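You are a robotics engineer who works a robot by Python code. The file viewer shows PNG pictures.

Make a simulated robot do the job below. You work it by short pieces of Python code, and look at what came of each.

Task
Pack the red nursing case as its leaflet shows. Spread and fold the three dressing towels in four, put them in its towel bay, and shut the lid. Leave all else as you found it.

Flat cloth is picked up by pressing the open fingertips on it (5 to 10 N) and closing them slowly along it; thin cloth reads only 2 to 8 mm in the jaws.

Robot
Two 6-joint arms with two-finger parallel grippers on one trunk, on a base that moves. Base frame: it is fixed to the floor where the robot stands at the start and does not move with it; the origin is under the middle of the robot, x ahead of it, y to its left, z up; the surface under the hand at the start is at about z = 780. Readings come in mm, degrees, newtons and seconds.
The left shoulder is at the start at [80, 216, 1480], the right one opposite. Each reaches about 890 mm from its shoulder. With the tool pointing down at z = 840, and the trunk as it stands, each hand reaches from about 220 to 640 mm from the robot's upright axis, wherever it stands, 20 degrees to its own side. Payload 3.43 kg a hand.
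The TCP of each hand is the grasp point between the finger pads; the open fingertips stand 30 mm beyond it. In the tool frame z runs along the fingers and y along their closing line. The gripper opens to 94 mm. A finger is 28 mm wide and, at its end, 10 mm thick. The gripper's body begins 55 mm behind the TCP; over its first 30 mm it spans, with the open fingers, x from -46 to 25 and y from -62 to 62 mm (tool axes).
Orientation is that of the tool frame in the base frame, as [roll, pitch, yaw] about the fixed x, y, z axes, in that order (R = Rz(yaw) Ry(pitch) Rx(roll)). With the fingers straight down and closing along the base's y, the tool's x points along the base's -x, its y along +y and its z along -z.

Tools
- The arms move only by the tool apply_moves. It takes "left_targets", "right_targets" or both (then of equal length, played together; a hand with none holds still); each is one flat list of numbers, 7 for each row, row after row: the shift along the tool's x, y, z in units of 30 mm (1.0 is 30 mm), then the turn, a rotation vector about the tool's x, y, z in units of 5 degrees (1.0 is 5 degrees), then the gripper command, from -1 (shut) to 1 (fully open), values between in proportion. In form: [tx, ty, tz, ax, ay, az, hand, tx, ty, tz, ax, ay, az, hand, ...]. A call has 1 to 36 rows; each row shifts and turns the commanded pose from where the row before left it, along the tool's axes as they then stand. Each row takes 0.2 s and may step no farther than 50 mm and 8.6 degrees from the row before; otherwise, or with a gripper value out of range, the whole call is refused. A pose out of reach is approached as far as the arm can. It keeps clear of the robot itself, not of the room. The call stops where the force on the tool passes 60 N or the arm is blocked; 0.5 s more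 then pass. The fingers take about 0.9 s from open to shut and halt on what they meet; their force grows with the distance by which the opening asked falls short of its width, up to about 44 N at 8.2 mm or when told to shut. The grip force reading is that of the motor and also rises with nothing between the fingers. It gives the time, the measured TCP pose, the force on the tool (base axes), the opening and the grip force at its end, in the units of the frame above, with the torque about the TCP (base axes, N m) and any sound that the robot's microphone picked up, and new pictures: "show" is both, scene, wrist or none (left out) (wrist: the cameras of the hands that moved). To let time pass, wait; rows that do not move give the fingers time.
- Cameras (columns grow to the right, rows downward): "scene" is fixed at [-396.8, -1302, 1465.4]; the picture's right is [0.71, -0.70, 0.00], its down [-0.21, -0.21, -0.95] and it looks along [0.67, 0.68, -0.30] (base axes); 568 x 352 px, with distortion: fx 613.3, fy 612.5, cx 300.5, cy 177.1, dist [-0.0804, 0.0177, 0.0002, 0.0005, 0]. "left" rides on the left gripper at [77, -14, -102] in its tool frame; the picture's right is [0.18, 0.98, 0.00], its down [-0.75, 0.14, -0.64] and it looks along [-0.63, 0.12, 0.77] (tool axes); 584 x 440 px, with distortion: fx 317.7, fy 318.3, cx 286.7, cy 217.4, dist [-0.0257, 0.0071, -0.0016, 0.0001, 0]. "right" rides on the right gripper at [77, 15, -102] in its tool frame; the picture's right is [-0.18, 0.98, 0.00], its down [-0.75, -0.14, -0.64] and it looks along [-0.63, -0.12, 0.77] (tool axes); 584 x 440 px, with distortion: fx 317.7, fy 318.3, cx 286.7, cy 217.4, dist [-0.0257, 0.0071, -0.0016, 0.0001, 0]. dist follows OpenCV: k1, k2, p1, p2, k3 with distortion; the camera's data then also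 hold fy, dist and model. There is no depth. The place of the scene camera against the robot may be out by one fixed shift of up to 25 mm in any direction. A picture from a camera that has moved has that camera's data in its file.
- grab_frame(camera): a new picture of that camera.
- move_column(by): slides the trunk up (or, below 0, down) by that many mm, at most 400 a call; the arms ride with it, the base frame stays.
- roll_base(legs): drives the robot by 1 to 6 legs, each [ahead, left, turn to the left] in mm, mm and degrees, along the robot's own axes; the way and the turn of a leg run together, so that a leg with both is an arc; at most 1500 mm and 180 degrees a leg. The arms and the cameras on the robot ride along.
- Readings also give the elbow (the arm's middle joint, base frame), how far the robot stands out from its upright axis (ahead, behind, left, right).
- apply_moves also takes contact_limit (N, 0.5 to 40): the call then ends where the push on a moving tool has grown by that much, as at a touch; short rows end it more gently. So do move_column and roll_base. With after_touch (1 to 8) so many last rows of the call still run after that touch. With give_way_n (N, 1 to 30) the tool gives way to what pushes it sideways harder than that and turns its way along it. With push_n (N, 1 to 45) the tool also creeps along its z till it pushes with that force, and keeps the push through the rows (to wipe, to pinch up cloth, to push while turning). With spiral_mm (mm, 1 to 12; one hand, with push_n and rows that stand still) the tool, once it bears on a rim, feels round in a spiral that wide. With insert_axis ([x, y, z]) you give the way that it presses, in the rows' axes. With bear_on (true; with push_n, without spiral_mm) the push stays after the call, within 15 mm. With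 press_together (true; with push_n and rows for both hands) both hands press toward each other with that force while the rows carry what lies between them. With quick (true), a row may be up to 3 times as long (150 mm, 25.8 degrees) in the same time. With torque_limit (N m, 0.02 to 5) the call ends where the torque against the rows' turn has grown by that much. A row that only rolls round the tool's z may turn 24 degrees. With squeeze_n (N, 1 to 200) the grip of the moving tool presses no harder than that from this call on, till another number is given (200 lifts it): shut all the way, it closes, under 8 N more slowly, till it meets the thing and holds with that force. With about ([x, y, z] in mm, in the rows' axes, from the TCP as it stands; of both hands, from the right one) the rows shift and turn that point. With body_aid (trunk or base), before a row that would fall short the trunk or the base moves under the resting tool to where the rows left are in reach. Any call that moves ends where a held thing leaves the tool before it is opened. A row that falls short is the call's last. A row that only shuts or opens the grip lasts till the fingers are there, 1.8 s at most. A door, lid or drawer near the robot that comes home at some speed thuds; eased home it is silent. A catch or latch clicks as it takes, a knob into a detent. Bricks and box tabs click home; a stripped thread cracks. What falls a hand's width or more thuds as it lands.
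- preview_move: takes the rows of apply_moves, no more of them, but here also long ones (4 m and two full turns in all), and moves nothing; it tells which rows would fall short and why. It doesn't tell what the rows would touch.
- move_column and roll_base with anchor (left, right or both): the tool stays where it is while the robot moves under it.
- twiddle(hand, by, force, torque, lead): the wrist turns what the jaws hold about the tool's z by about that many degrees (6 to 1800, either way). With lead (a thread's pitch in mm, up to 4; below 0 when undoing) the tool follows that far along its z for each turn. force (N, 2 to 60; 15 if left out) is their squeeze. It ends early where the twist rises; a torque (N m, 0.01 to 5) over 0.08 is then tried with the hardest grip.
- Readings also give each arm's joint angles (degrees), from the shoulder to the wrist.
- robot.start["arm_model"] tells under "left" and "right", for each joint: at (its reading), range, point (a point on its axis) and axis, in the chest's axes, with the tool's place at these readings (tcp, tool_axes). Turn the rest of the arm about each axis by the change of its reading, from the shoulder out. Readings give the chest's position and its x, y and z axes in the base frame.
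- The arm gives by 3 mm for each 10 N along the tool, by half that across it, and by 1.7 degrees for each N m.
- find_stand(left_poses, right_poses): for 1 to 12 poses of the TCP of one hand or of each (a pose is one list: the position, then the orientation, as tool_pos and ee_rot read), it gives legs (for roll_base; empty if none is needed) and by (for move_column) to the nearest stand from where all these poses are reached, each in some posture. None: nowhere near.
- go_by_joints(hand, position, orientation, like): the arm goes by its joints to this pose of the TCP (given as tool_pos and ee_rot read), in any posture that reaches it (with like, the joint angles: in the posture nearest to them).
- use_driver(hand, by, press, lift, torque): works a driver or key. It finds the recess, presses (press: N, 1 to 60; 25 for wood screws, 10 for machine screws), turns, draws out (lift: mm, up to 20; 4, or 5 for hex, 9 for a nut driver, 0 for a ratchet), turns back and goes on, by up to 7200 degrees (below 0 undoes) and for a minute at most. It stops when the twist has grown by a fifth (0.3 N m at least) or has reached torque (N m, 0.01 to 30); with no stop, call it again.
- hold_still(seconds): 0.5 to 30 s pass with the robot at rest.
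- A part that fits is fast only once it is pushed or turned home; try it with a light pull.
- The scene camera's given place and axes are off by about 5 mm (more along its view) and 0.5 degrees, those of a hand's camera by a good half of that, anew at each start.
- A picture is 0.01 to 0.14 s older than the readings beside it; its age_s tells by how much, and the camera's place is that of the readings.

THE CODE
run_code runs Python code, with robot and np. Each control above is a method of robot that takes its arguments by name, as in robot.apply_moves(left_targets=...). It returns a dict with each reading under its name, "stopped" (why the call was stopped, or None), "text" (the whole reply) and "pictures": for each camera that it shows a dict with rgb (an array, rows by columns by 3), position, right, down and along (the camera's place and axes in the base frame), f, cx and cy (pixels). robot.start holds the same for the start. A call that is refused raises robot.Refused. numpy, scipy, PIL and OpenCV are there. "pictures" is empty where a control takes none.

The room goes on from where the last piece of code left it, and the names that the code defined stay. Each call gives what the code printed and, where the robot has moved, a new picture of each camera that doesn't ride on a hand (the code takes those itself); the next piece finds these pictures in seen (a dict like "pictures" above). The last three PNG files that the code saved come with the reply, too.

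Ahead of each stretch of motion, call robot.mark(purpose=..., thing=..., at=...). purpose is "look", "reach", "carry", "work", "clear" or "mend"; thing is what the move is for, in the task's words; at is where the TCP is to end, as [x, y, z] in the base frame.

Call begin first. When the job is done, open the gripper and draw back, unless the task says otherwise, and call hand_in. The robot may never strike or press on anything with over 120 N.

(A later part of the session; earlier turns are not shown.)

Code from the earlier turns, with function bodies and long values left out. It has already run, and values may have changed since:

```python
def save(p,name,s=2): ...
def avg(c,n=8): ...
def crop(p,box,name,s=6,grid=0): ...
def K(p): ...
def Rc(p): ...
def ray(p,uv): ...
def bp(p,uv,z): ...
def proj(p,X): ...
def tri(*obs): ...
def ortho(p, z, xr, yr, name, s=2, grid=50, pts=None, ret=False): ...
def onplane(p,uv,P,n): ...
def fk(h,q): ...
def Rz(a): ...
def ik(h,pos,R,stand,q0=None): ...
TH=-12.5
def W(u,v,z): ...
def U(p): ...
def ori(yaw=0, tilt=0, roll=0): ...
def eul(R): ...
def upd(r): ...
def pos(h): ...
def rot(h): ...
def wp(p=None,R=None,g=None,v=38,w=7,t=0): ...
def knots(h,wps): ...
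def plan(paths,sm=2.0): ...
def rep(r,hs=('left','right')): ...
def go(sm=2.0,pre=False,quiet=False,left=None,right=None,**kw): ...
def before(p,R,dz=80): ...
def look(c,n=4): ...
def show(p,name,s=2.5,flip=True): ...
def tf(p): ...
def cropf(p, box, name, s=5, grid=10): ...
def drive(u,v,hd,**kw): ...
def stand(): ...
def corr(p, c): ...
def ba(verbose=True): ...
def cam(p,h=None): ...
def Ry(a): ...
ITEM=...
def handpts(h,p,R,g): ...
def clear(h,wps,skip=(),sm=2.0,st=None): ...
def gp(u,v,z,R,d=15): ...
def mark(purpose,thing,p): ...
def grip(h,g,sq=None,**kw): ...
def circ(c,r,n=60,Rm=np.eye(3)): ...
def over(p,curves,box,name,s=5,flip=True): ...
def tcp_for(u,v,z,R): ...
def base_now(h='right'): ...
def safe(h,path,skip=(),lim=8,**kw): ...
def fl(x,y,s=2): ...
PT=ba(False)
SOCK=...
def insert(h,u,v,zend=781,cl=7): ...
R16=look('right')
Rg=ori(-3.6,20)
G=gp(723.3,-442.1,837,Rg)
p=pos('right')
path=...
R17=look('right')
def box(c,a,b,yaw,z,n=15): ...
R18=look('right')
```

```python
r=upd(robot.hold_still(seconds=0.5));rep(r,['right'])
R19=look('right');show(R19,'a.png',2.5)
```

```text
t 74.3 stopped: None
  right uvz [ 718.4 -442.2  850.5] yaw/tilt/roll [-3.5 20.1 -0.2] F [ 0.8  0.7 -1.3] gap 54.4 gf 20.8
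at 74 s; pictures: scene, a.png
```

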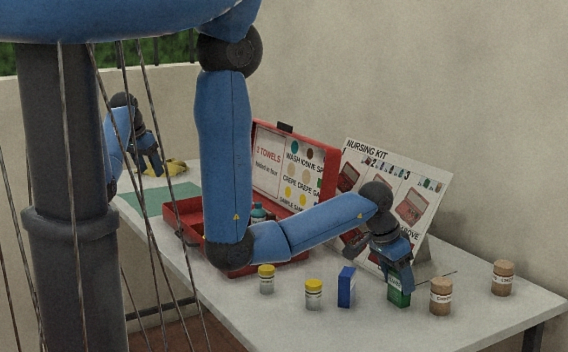

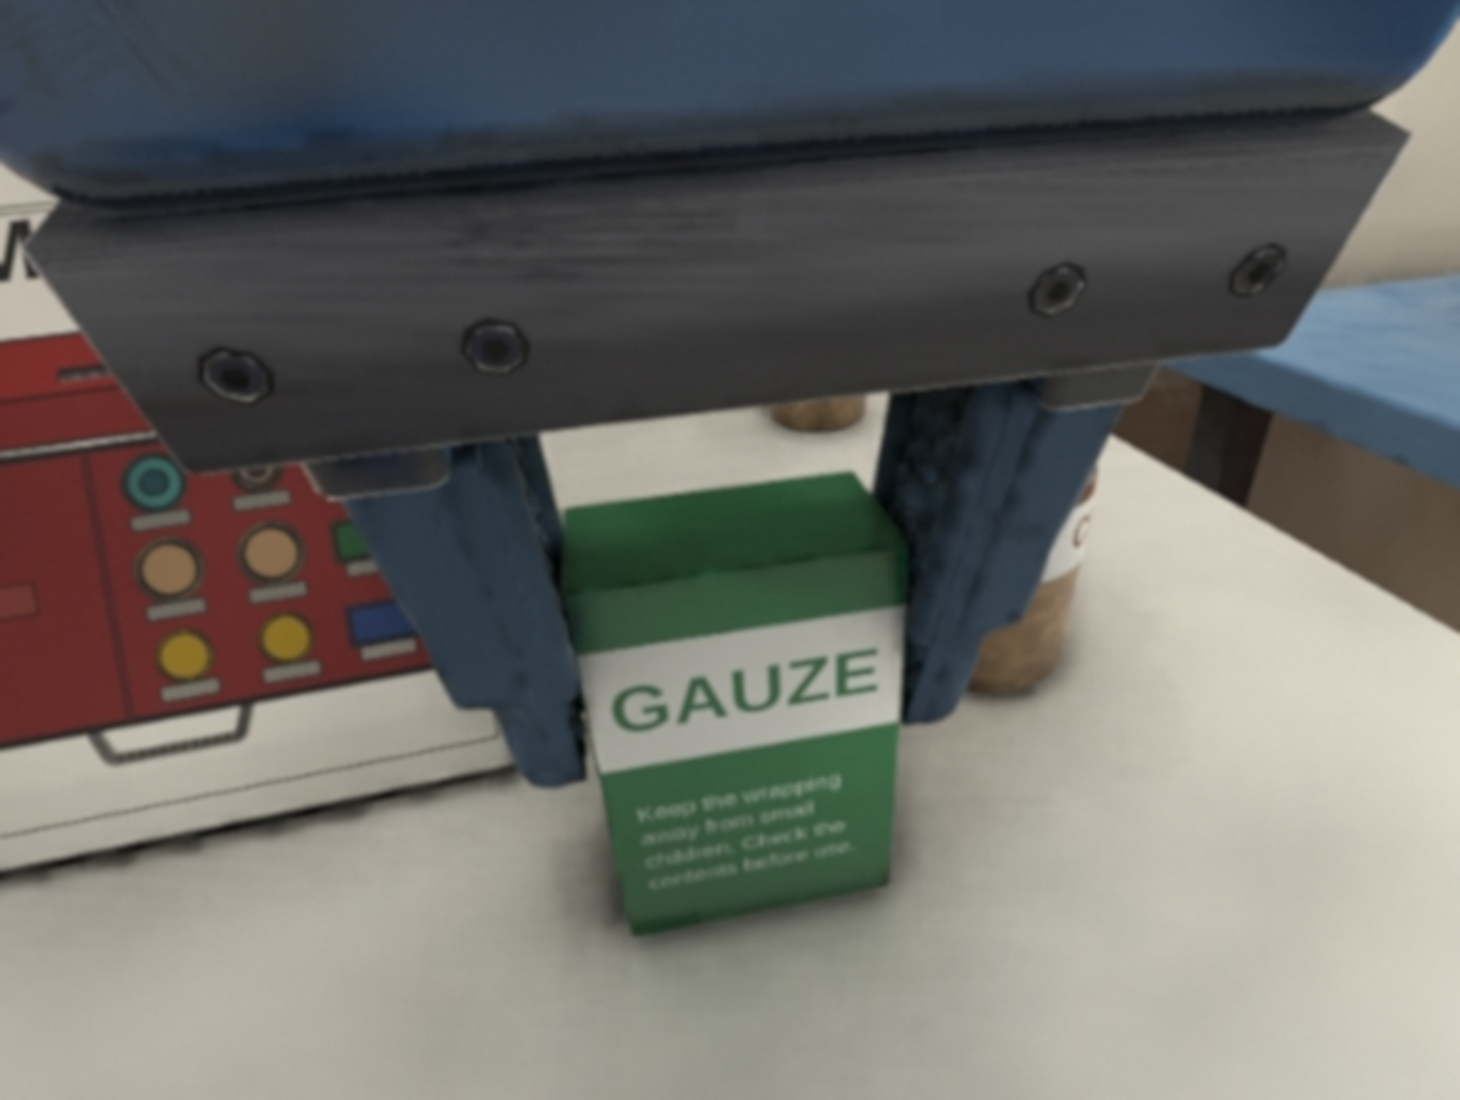

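```python
HOLD=dict(b=R19['R'].T@(W(723.5,-442.1,781.5)-R19['tcp']));print(HOLD)
Rp=ori(0,20.1)
mark('carry','gauze box',tcp_for(*SOCK['gauze'],786,Rp))
r=safe('right',[wp(pos('right')+W(-4,0,100),v=28)],['gauze'])
R20=look('right');b=base_now()
over(R20,[box(b,26.5,51,-3.6,b[2]+77),box(b,26.5,51,-3.6,b[2])],(190,30,390,280),'b.png',4)
```

```text
{'b': array([19. ,  0.6, 66.5])}
right 6 rows; ik err 0.0 {'crepe1': (44, 0, 9)} q [  34.    -2.7    0.   126.7    1.2 -104.    -3.4]
6 every row is in reach
t 75.8 stopped: None
  right uvz [ 714.2 -442.   950.7] yaw/tilt/roll [-3.5 20.1 -0.2] F [-0.2  0.3 -0.8] gap 54.4 gf 20.9
  > right joints allow a turn about the tool's z of: [170.0, -160.0]
at 76 s; pictures: scene, b.png
```

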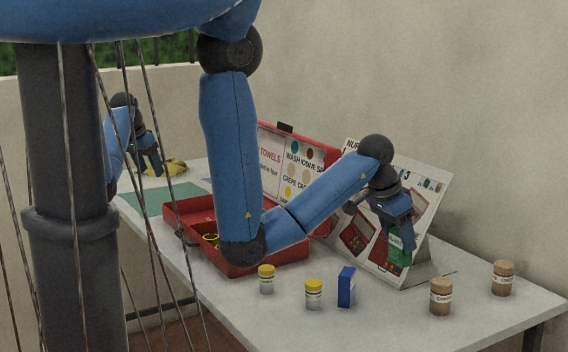

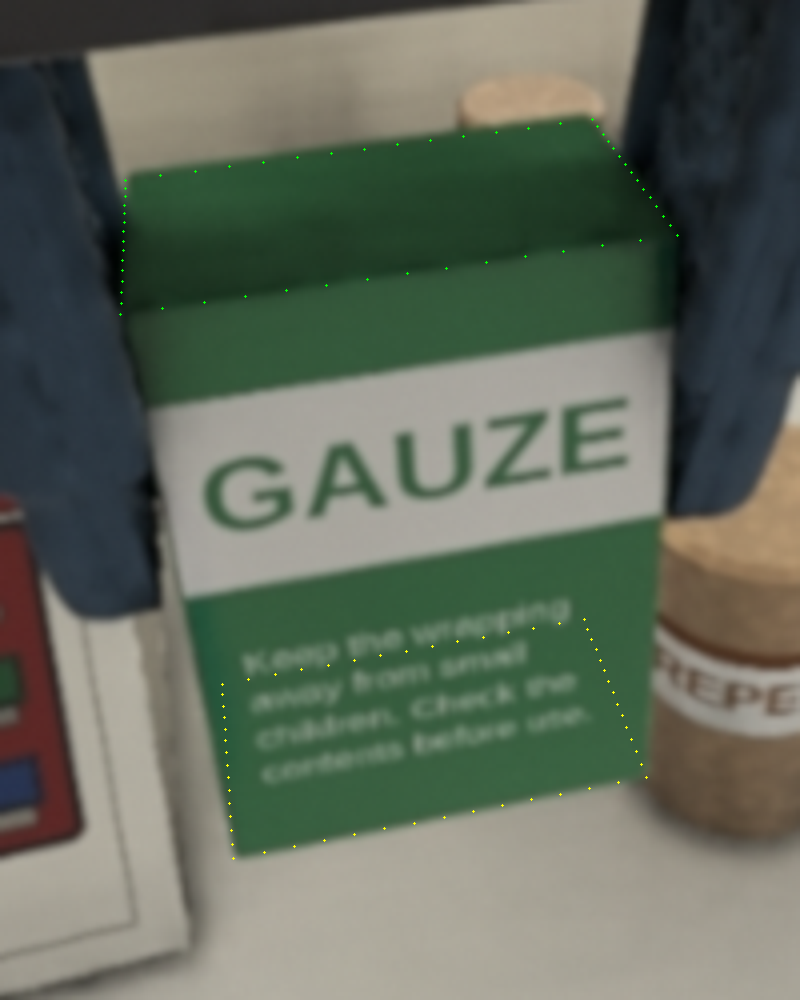

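```python
ITEM.pop('gauze');Rp=ori(0.1,20.1)
path=[wp(W(620,-260,952),ori(0,20),v=42),wp(tcp_for(566,-100,875,Rp),Rp,v=40),wp(tcp_for(568,-88.6,845,Rp),v=22),wp(tcp_for(*SOCK['gauze'],816,Rp),v=14)]
r=safe('right',path)
R21=look('right',6);b=base_now();print(b)
over(R21,[box(b,26.5,51,0,b[2]),box(SOCK['gauze'],35.5,60,0,809)],(190,10,390,280),'b.png',4)
ortho(cam(R21),809,(520,620),(-150,60),'a.png',5,20)
```

```text
right 15 rows; ik err 0.0 {'case': (9, 14, 2), 'spirit': (40, 14, 0)} q [ -37.3   -0.4    0.   111.7  -18.3 -101.5   58.6]
15 every row is in reach
t 79.1 stopped: None
  right uvz [565.3 -88.8 885.6] yaw/tilt/roll [-0.3 19.8  0.4] F [1.2 1.7 0.6] gap 54.4 gf 20.5
  > right joints allow a turn about the tool's z of: [110.0, -230.0]
[570.  -87.8 816.6]
at 79 s; pictures: scene, b.png, a.png
```

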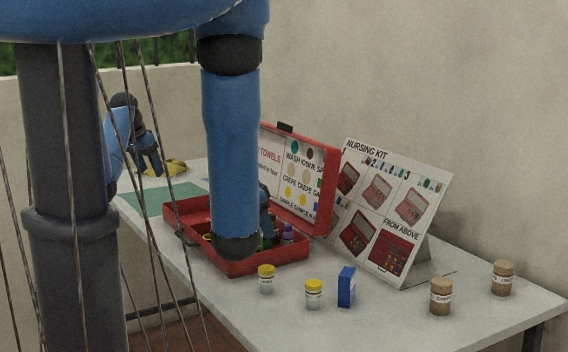

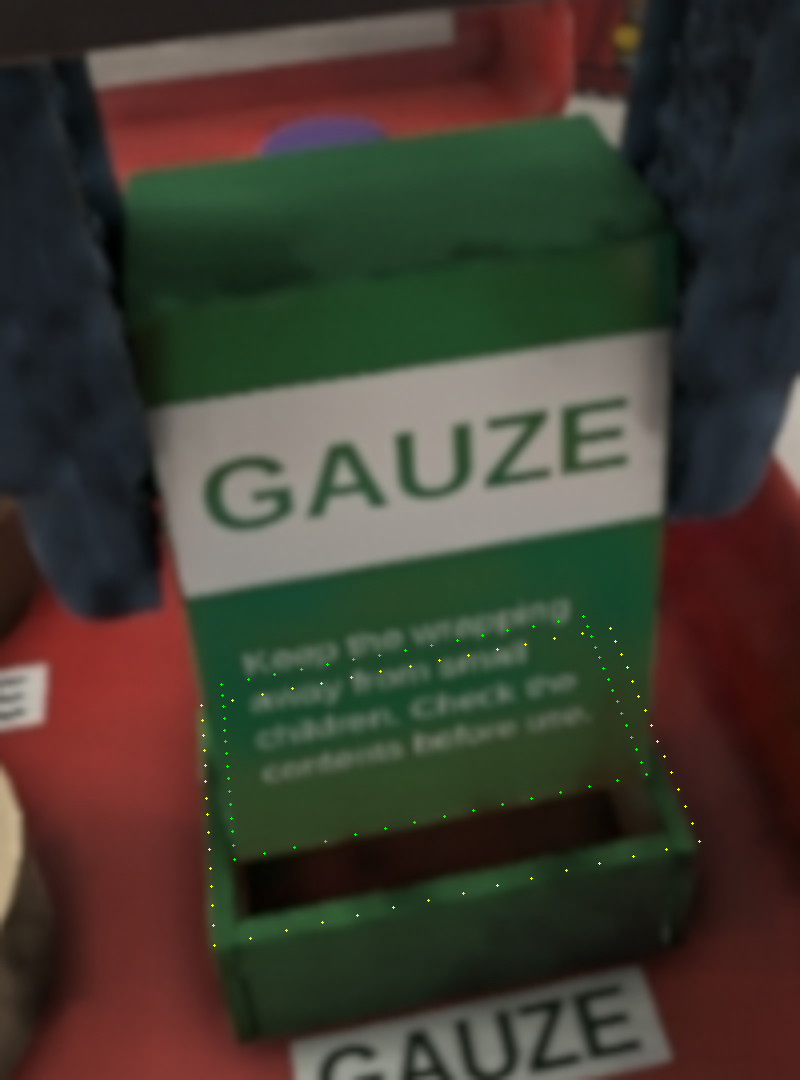

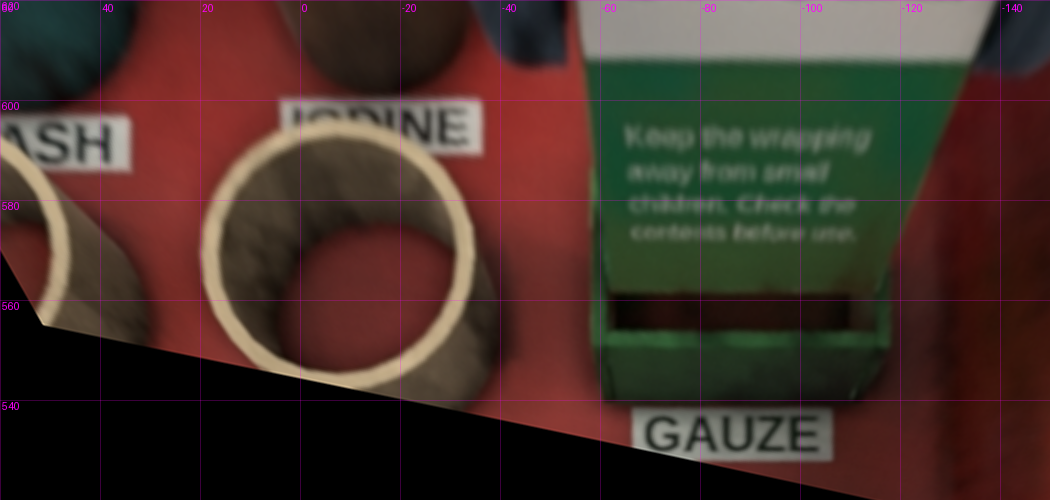

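```python
b=insert('right',569.2,-88.0)
R22=look('right');show(R22,'a.png',1.5)
```

```text
t 81.6 stopped: stopped in row 9 (right hand): the force on the tool changed by as much as was asked; the commanded pose now lies on the row's line, as far along as the tool got
  right uvz [565.1 -88.5 855.4] yaw/tilt/roll [-0.4 19.8  0.4] F [-1.4  1.1  1.3] gap 54.4 gf 20.9
  > right joints allow a turn about the tool's z of: [110.0, -230.0]
  > stopped in row 9 (right hand): the force on the tool changed by as much as was asked; the commanded pose now lies on the row's line, as far along as the tool got
base [569.8 -87.4 786.4]
at 82 s; pictures: scene, a.png
```

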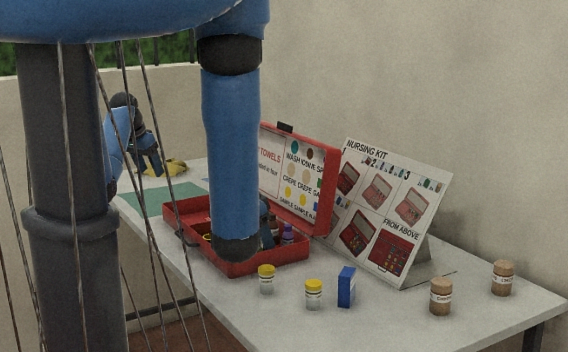

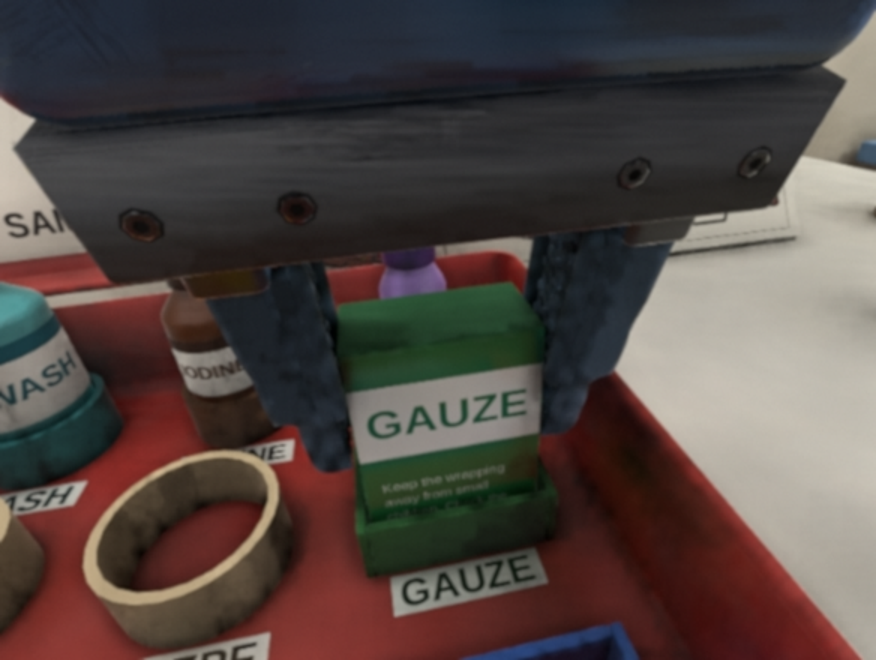

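```python
ITEM['gauze']=(569.3,-88,863,28);SOCK['crepeB']=(569.4,-7.5);SOCK['crepeA']=(569.5,73.4)
mark('clear','gauze box',W(560,-88,925))
r=grip('right',63)
Rg=ori(-5,20);c=PT['crepe1'];G=gp(c[0],c[1],836,Rg);p=pos('right')
mark('reach','crepe roll',G)
path=[wp(p+W(-4,0,65),v=28),wp(W(630,-280,935),ori(0,20),72,v=45),wp(W(705,-440,930),v=45),wp(W(752,-519,915),Rg,72,v=38)]
r=safe('right',path,['gauze','case'])
R23=look('right')
over(R23,[circ([c[0],c[1],782],23),circ(c,23)],(190,0,390,220),'b.png',4)
```

```text
t 82.3 stopped: None
  right uvz [565.3 -88.6 855.1] yaw/tilt/roll [-0.4 19.8  0.4] F [-1.   0.7  0.4] gap 63.4 gf 0.1
  > right joints allow a turn about the tool's z of: [110.0, -230.0]
right 16 rows; ik err 0.0 {'crepe1': (33, 15, 22), 'pl': (40, 9, 2), 'spirit': (43, 4, 21)} q [ 45.3   3.2   0.  113.1   4.7 -96.8 -12.3]
16 every row is in reach
t 85.9 stopped: None
  right uvz [ 753.2 -519.1  917.7] yaw/tilt/roll [-4.7 20.1 -0.3] F [-1.2  1.8  0.6] gap 71.4 gf 0.0
  > right joints allow a turn about the tool's z of: [180.0, -160.0]
at 86 s; pictures: scene, b.png
```

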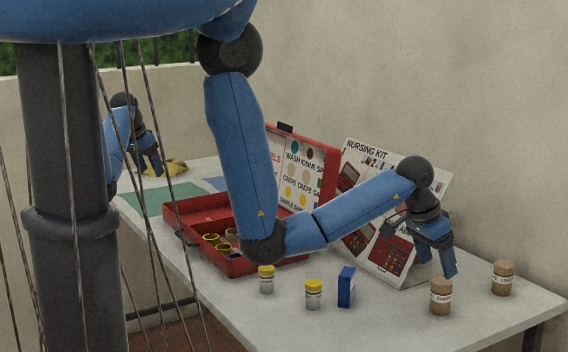

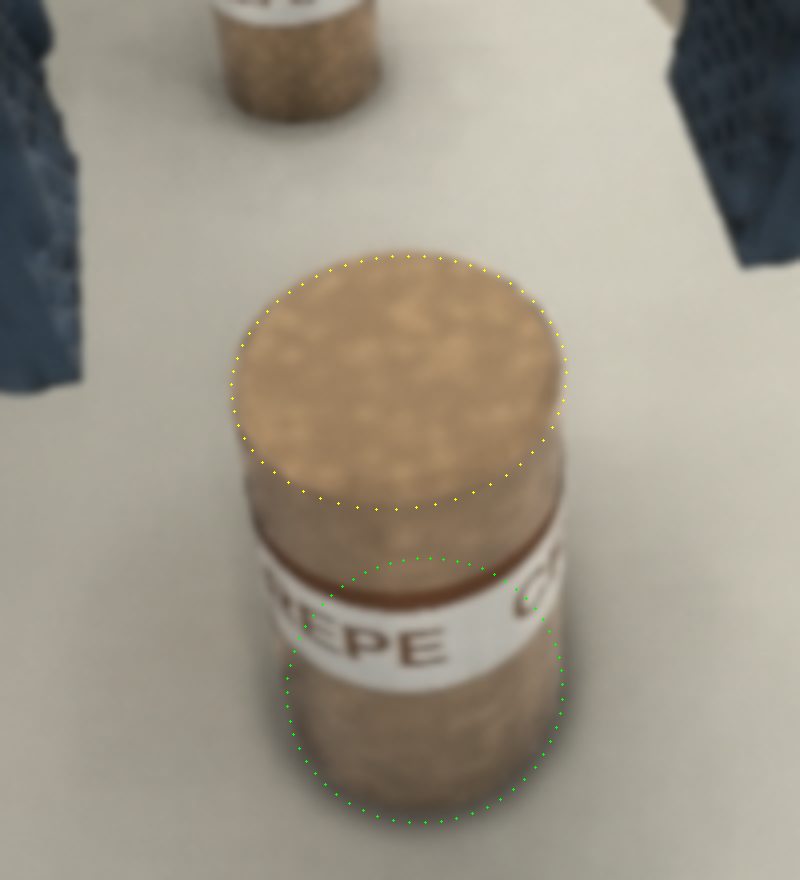

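```python
c=np.array([774.5,-520.2,855.]);G=gp(c[0],c[1],836,Rg)
r=safe('right',[wp(G+[0,0,25],Rg,72,v=25),wp(G,v=14)],['crepe1'])
r=grip('right',0,20)
R24=look('right')
over(R24,[circ([c[0],c[1],782],23),circ(c,23)],(190,20,390,280),'b.png',4)
```

```text
right 6 rows; ik err 0.0 {} q [ 44.5   3.3   0.  101.    4.4 -84.8 -12.6]
6 every row is in reach
t 87.5 stopped: None
  right uvz [ 769.4 -519.7  849.8] yaw/tilt/roll [-4.9 20.2  0.1] F [-1.   0.3 -1.5] gap 71.4 gf 0.1
  > right joints allow a turn about the tool's z of: [180.0, -160.0]
t 89.5 stopped: None
  right uvz [ 769.1 -519.5  849.3] yaw/tilt/roll [-4.9 20.2  0.1] F [-0.5  0.7  0. ] gap 49.0 gf 17.0
  > right joints allow a turn about the tool's z of: [180.0, -160.0]
at 90 s; pictures: scene, b.png
```

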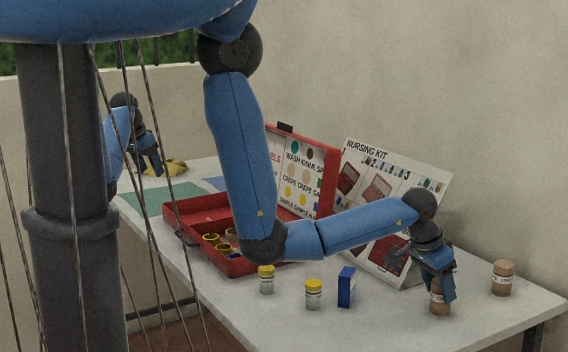

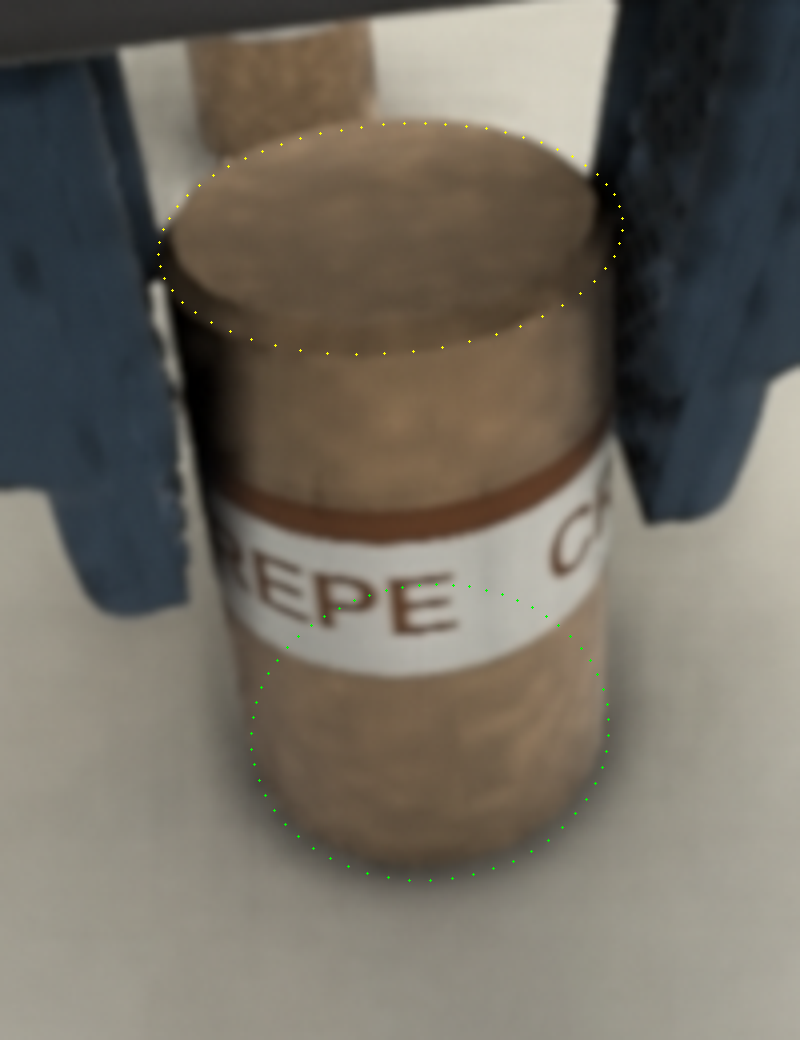

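```python
HOLD=dict(b=R24['R'].T@(W(774.8,-519.9,781.5)-R24['tcp']));print(HOLD)
ITEM.pop('crepe1');Rp=ori(0,20.2);s=SOCK['crepeA']
mark('carry','crepe roll',tcp_for(*s,786,Rp))
path=[wp(W(762,-517,935),Rg,v=30),wp(W(690,-420,958),ori(-3,20),v=42),wp(W(580,-180,960),ori(3,20),v=42),wp(W(558,30,955),Rp,v=42),wp(tcp_for(567,73.4,850,Rp),v=30),wp(tcp_for(*s,816,Rp),v=14)]
r=safe('right',path)
R25=look('right',6);b=base_now();print(b)
over(R25,[circ(b,23),circ([*s,809],27.2),circ(b+[0,0,73.5],23)],(190,0,390,280),'a.png',4)
```

```text
{'b': array([18. , -0.1, 65.6])}
right 24 rows; ik err 0.0 {'case': (8, 23, 2), 'wash': (34, 23, 0)} q [-45.7  23.2   0.   79.7 -19.3 -96.2  69.1]
24 every row is in reach
t 94.7 stopped: None
  right uvz [565.1  74.6 883.9] yaw/tilt/roll [-0.2 20.2 -0.1] F [-1.3 -0.4 -0.5] gap 49.0 gf 17.3
  > right joints allow a turn about the tool's z of: [100.0, -240.0]
[570.8  74.4 816.1]
at 95 s; pictures: scene, a.png
```

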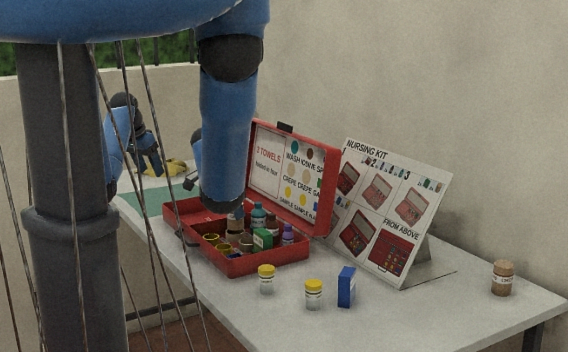

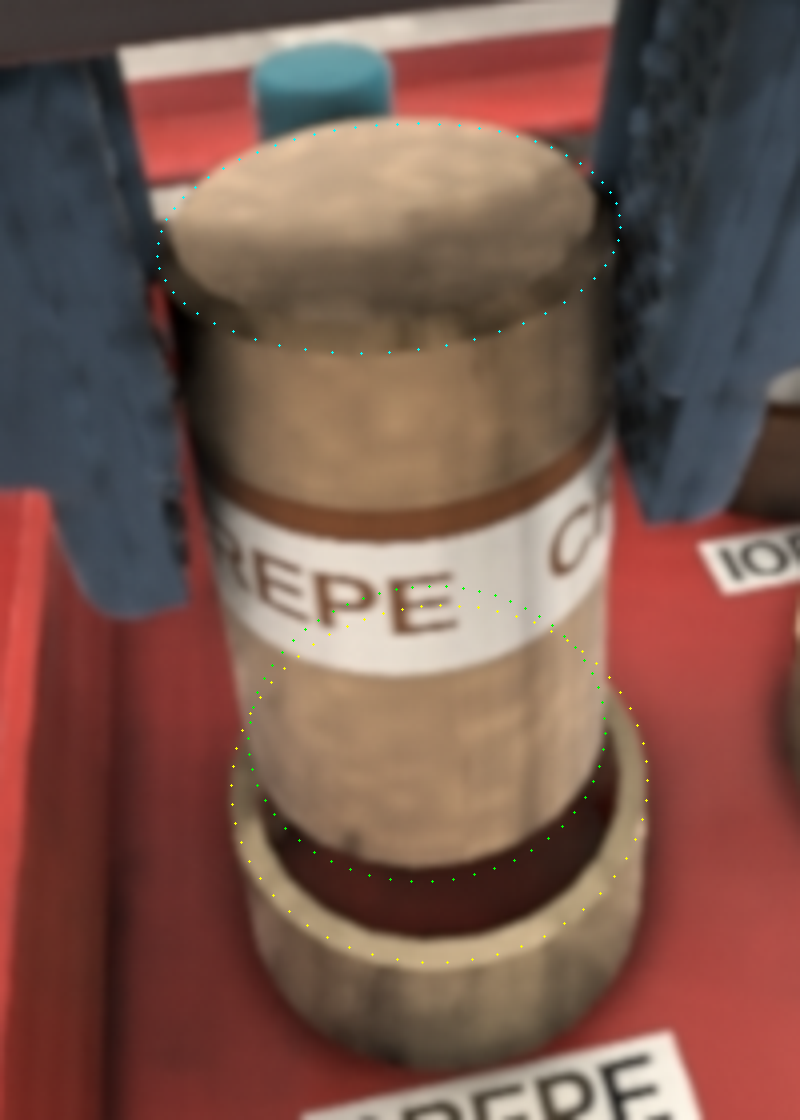

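```python
b=insert('right',568.7,73.4)
R26=look('right');show(R26,'a.png',1.5)
```

```text
t 97.2 stopped: stopped in row 9 (right hand): the force on the tool changed by as much as was asked; the commanded pose now lies on the row's line, as far along as the tool got
  right uvz [563.1  72.9 854.4] yaw/tilt/roll [-0.2 20.2 -0.2] F [-0.9 -0.1  0.3] gap 49.0 gf 17.4
  > right joints allow a turn about the tool's z of: [100.0, -240.0]
  > stopped in row 9 (right hand): the force on the tool changed by as much as was asked; the commanded pose now lies on the row's line, as far along as the tool got
base [568.8  72.6 786.6]
at 97 s; pictures: scene, a.png
```

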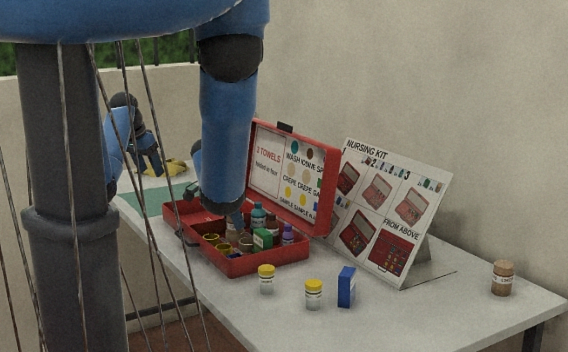

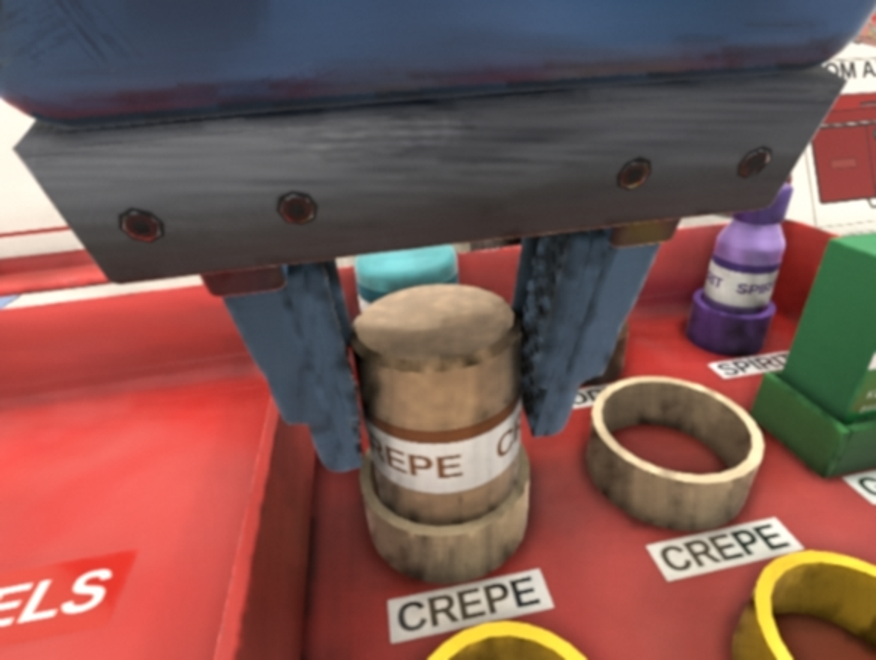

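```python
ITEM['crepeA']=(569.3,73,860,24)
mark('clear','crepe roll',W(560,73,925))
r=grip('right',57)
Rg=ori(0,20);c=np.array([957.5,-537.6,855.]);G=gp(c[0],c[1],836,Rg);p=pos('right')
mark('reach','far crepe roll',G)
path=[wp(p+W(-4,0,68),v=28),wp(W(590,-160,940),ori(2,20),72,v=45),wp(W(705,-440,935),Rg,v=45),wp(W(820,-530,925),v=45),wp(W(935,-537,912),Rg,72,v=38)]
r=safe('right',path,['crepeA','case'])
R27=look('right')
over(R27,[circ([c[0],c[1],782],23),circ(c,23)],(190,0,390,220),'b.png',4)
```

```text
t 98.0 stopped: None
  right uvz [562.8  73.2 853.9] yaw/tilt/roll [-0.2 20.2 -0.1] F [-0.9  0.6  0.3] gap 57.0 gf 0.1
  > right joints allow a turn about the tool's z of: [100.0, -240.0]
right 23 rows; ik err 0.0 {'crepe2': (30, 22, 22), 'pl': (44, 12, 3), 'wash': (42, 3, 20), 'gauze': (35, 5, 2)} q [ 41.5  31.8   0.   70.9   5.1 -83.3 -14.6]
23 every row is in reach
t 102.9 stopped: None
  right uvz [ 936.3 -536.9  910.8] yaw/tilt/roll [-0.1 19.7  0.2] F [-0.9 -0.3  0.8] gap 72.9 gf 0.0
  > right joints allow a turn about the tool's z of: [180.0, -150.0]
at 103 s; pictures: scene, b.png
```

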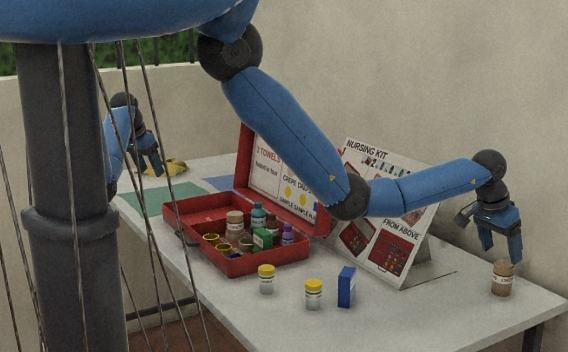

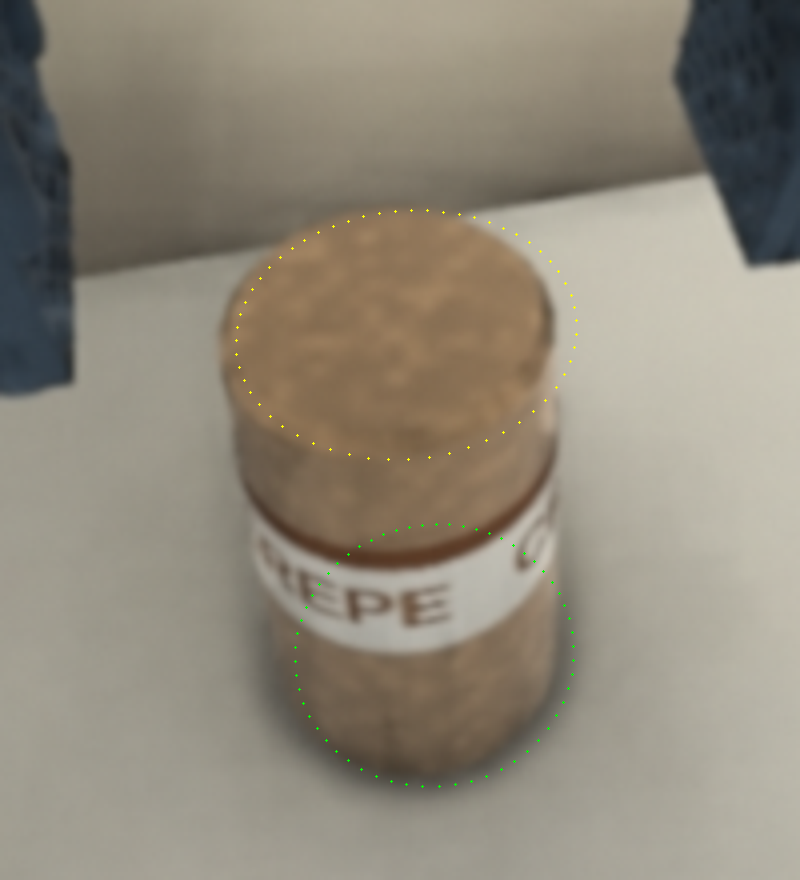

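```python
c=np.array([957.4,-535.1,855.]);G=gp(c[0],c[1],836,Rg)
r=safe('right',[wp(G+[0,0,25],Rg,72,v=25),wp(G,v=14)],['crepe2'])
r=grip('right',0,20)
R28=look('right')
over(R28,[circ([c[0],c[1],782],23),circ(c,23)],(190,20,390,280),'b.png',4)
```

```text
right 6 rows; ik err 0.0 {} q [ 40.8  35.3   0.   53.7   5.1 -69.6 -15.2]
6 every row is in reach
t 104.4 stopped: None
  right uvz [ 952.7 -535.   849.4] yaw/tilt/roll [ 0.  20.2 -0.1] F [-0.7  0.8  0. ] gap 72.9 gf 0.1
  > right joints allow a turn about the tool's z of: [180.0, -150.0]
t 106.4 stopped: None
  right uvz [ 952.4 -535.1  850.1] yaw/tilt/roll [ 0.  20.2 -0.1] F [-1.9  0.5  0.8] gap 48.8 gf 16.4
  > right joints allow a turn about the tool's z of: [180.0, -150.0]
at 106 s; pictures: scene, b.png
```

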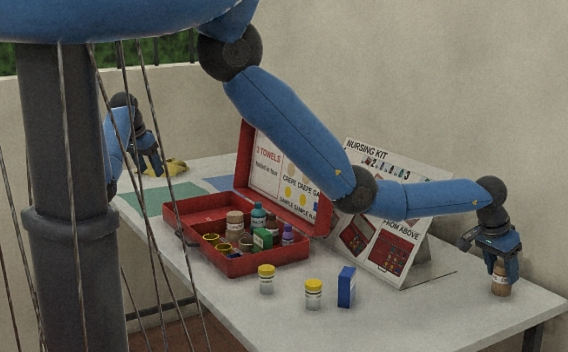

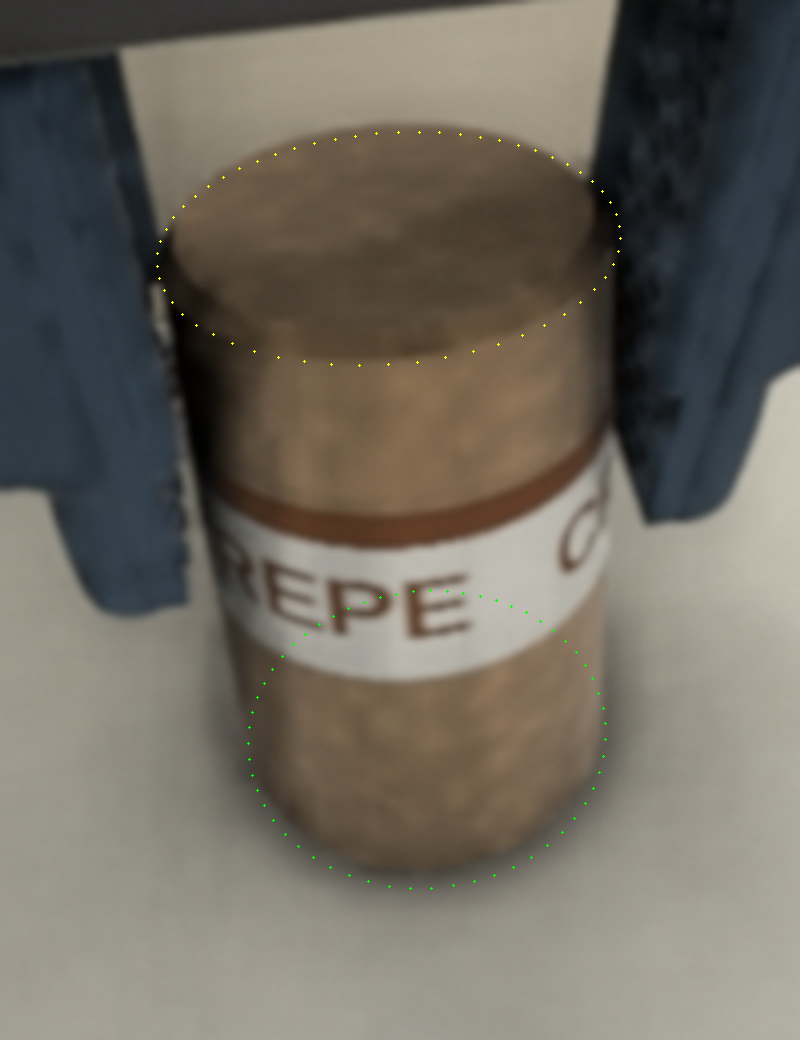

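```python
HOLD=dict(b=R28['R'].T@(W(958.0,-535.1,781.5)-R28['tcp']));print(HOLD)
ITEM.pop('crepe2');Rp=ori(0,20.2);s=(568.9,-7.7)
mark('carry','far crepe roll',tcp_for(*s,786,Rp))
path=[wp(W(925,-535,900),Rg,v=32),wp(W(800,-520,945),v=42),wp(W(690,-420,958),ori(-3,20),v=44),wp(W(580,-190,960),ori(2,20),v=44),wp(W(560,-12,960),Rp,v=42),wp(tcp_for(568,-7.7,862,Rp),v=22),wp(tcp_for(*s,816,Rp),v=16)]
r=safe('right',path)
R29=look('right',6);b=base_now();print(b)
over(R29,[circ(b,23),circ([*s,809],27.2),circ(b+[0,0,73.5],23)],(190,0,390,280),'a.png',4)
```

```text
{'b': array([18.4,  0.2, 66.3])}
right 25 rows; ik err 0.0 {'case': (9, 24, 2), 'iodine': (38, 23, 0), 'gauze': (33, 24, 11), 'crepeA': (39, 24, 31)} q [ -42.4   11.     0.    97.6  -19.1 -100.5   64.1]
25 every row is in reach
t 111.9 stopped: None
  right uvz [561.6  -7.6 884.3] yaw/tilt/roll [ 0.  20.2 -0.2] F [-2.  -0.6  0.3] gap 48.8 gf 17.2
  > right joints allow a turn about the tool's z of: [100.0, -230.0]
[567.2  -7.7 815.7]
at 112 s; pictures: scene, a.png
```

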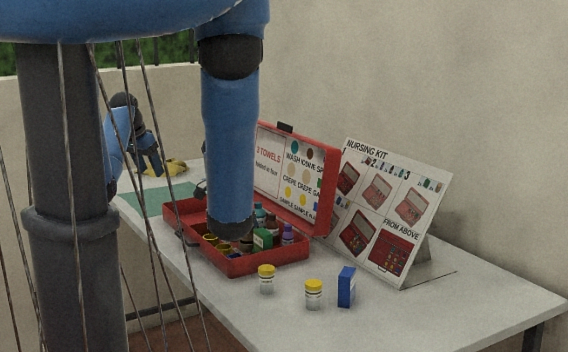

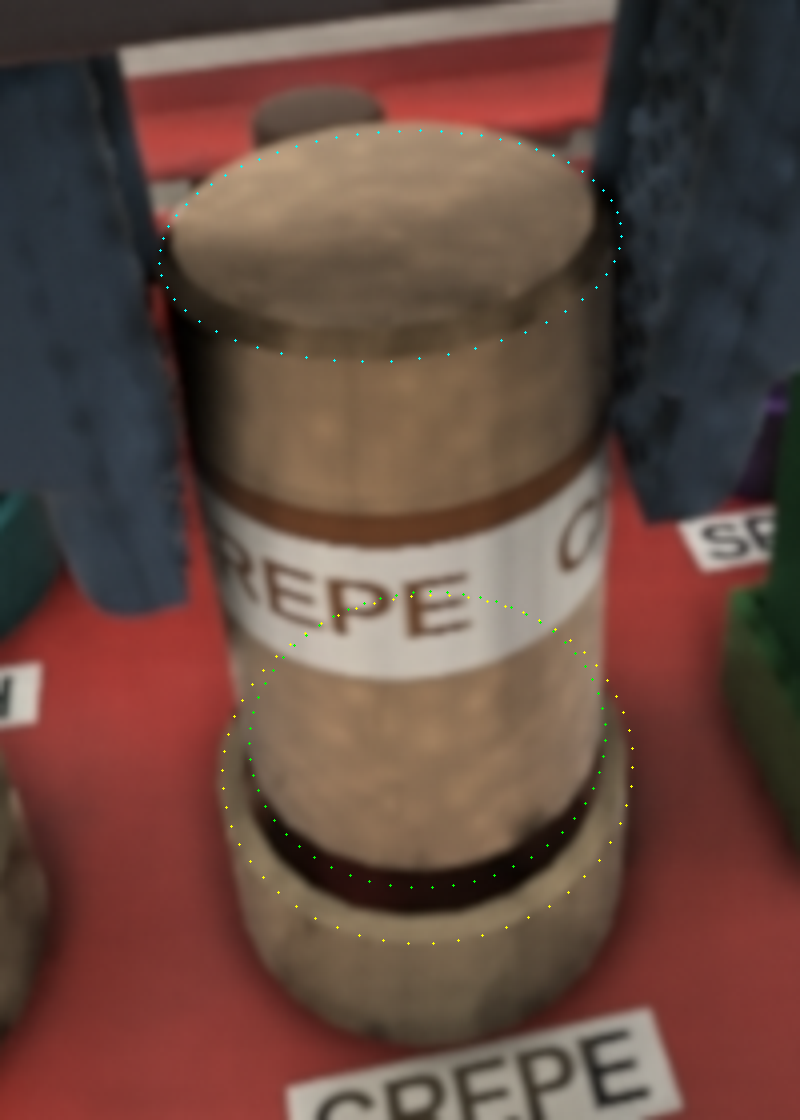

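```python
b=insert('right',568.7,-7.5)
R30=look('right');show(R30,'a.png',1.5)
c=W(50,10,0);st=(c[0],c[1],TH,1360)
for p,R_ in [((615,-370,850),ori(-50.7,20)),((615,-370,950),ori(-50.7,20)),((545,-357,840),ori(-15,20)),((545,-357,945),ori(-15,20)),((492,-238,840),ori(0,20)),((492,-238,950),ori(0,20)),((490,-88,950),ori(0,20)),((490,73,950),ori(0,20))]:
    q,e,pts=ik('right',W(*p),R_,st);print(p,round(e),q)
```

```text
t 114.3 stopped: stopped in row 9 (right hand): the force on the tool changed by as much as was asked; the commanded pose now lies on the row's line, as far along as the tool got
  right uvz [563.3  -8.4 854.8] yaw/tilt/roll [ 0.  20.2 -0.3] F [0.1 0.6 0.6] gap 48.8 gf 16.5
  > right joints allow a turn about the tool's z of: [100.0, -230.0]
  > stopped in row 9 (right hand): the force on the tool changed by as much as was asked; the commanded pose now lies on the row's line, as far along as the tool got
base [568.9  -8.6 786.2]
(615, -370, 850) 0 [ 14.   16.    0.   84.3 -11.9 -84.2  36.2]
(615, -370, 950) 0 [  14.    19.3    0.    97.8  -12.  -100.7   32.7]
(545, -357, 840) 0 [ 21.    2.7   0.   99.8   2.1 -82.6  -5.9]
(545, -357, 945) 0 [  21.     7.1    0.   114.1    2.1 -101.2   -5.2]
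(492, -238, 840) 0 [  6.3  -9.6   0.  112.6   2.2 -83.2  -6.2]
(492, -238, 950) 0 [   6.3   -4.3    0.   128.2    2.2 -104.    -5.4]
(490, -88, 950) 0 [ -22.1   -1.4    0.   125.1   -7.6 -105.    18.9]
(490, 73, 950) 0 [ -43.8   11.7    0.   108.8  -14.2 -105.4   38.2]
at 114 s; pictures: scene, a.png
```

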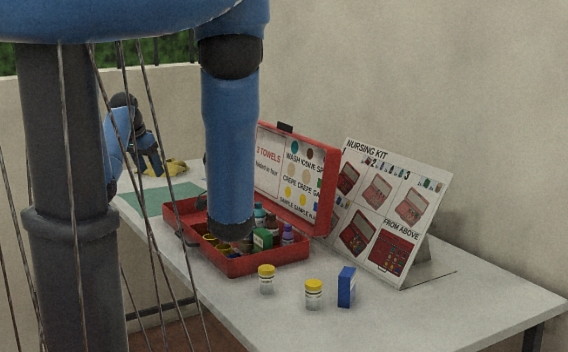

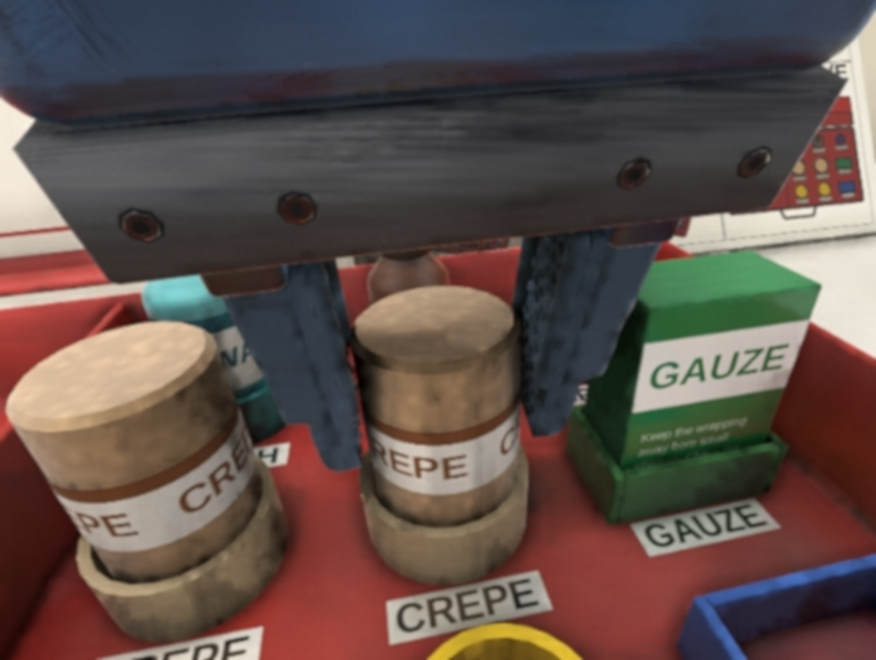

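```python
ITEM['crepeB']=(569.3,-8,860,24)
mark('clear','crepe roll',W(560,-30,935))
r=grip('right',57);p=pos('right')
r=safe('right',[wp(p+W(-4,0,55),v=28),wp(W(560,-40,938),g=74)],['crepeB','case'])
mark('reach','plasters box',W(615,-370,851))
r=drive(50,10,0)
R31=look('right');L11=look('left');show(R31,'a.png',2);show(L11,'b.png',2)
```

```text
t 115.1 stopped: None
  right uvz [563.4  -8.4 854.4] yaw/tilt/roll [ 0.  20.3 -0.2] F [ 0.5  1.2 -0.5] gap 56.8 gf 0.0
  > right joints allow a turn about the tool's z of: [100.0, -230.0]
right 6 rows; ik err 0.0 {'gauze': (0, 0, 9), 'crepeA': (6, 0, 29)} q [ -41.2    8.8    0.   110.4  -20.1 -110.3   59.3]
6 every row is in reach
t 116.8 stopped: None
  right uvz [560.5 -40.1 937.7] yaw/tilt/roll [ 0.2 20.  -0.1] F [-2.1  0.2 -0.1] gap 73.8 gf 0.1
  > right joints allow a turn about the tool's z of: [110.0, -230.0]
stand [52.2 22. ] 0.8000000000000007 [53.6, 4.1, 1359.4] [500.0, 370.0, 460.0, 330.0]
t 119.4 stopped: None
  left uvz [517.4 424.3 959.6] yaw/tilt/roll [-0.8 22.   0. ] F [-0.7 -0.4 -1.2] gap 60.7 gf 0.1
  right uvz [482.8  29.1 938.4] yaw/tilt/roll [-25.7  20.   -0.1] F [-0.3  1.3 -1.3] gap 73.8 gf 0.0
at 119 s; pictures: scene, a.png, b.png
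```

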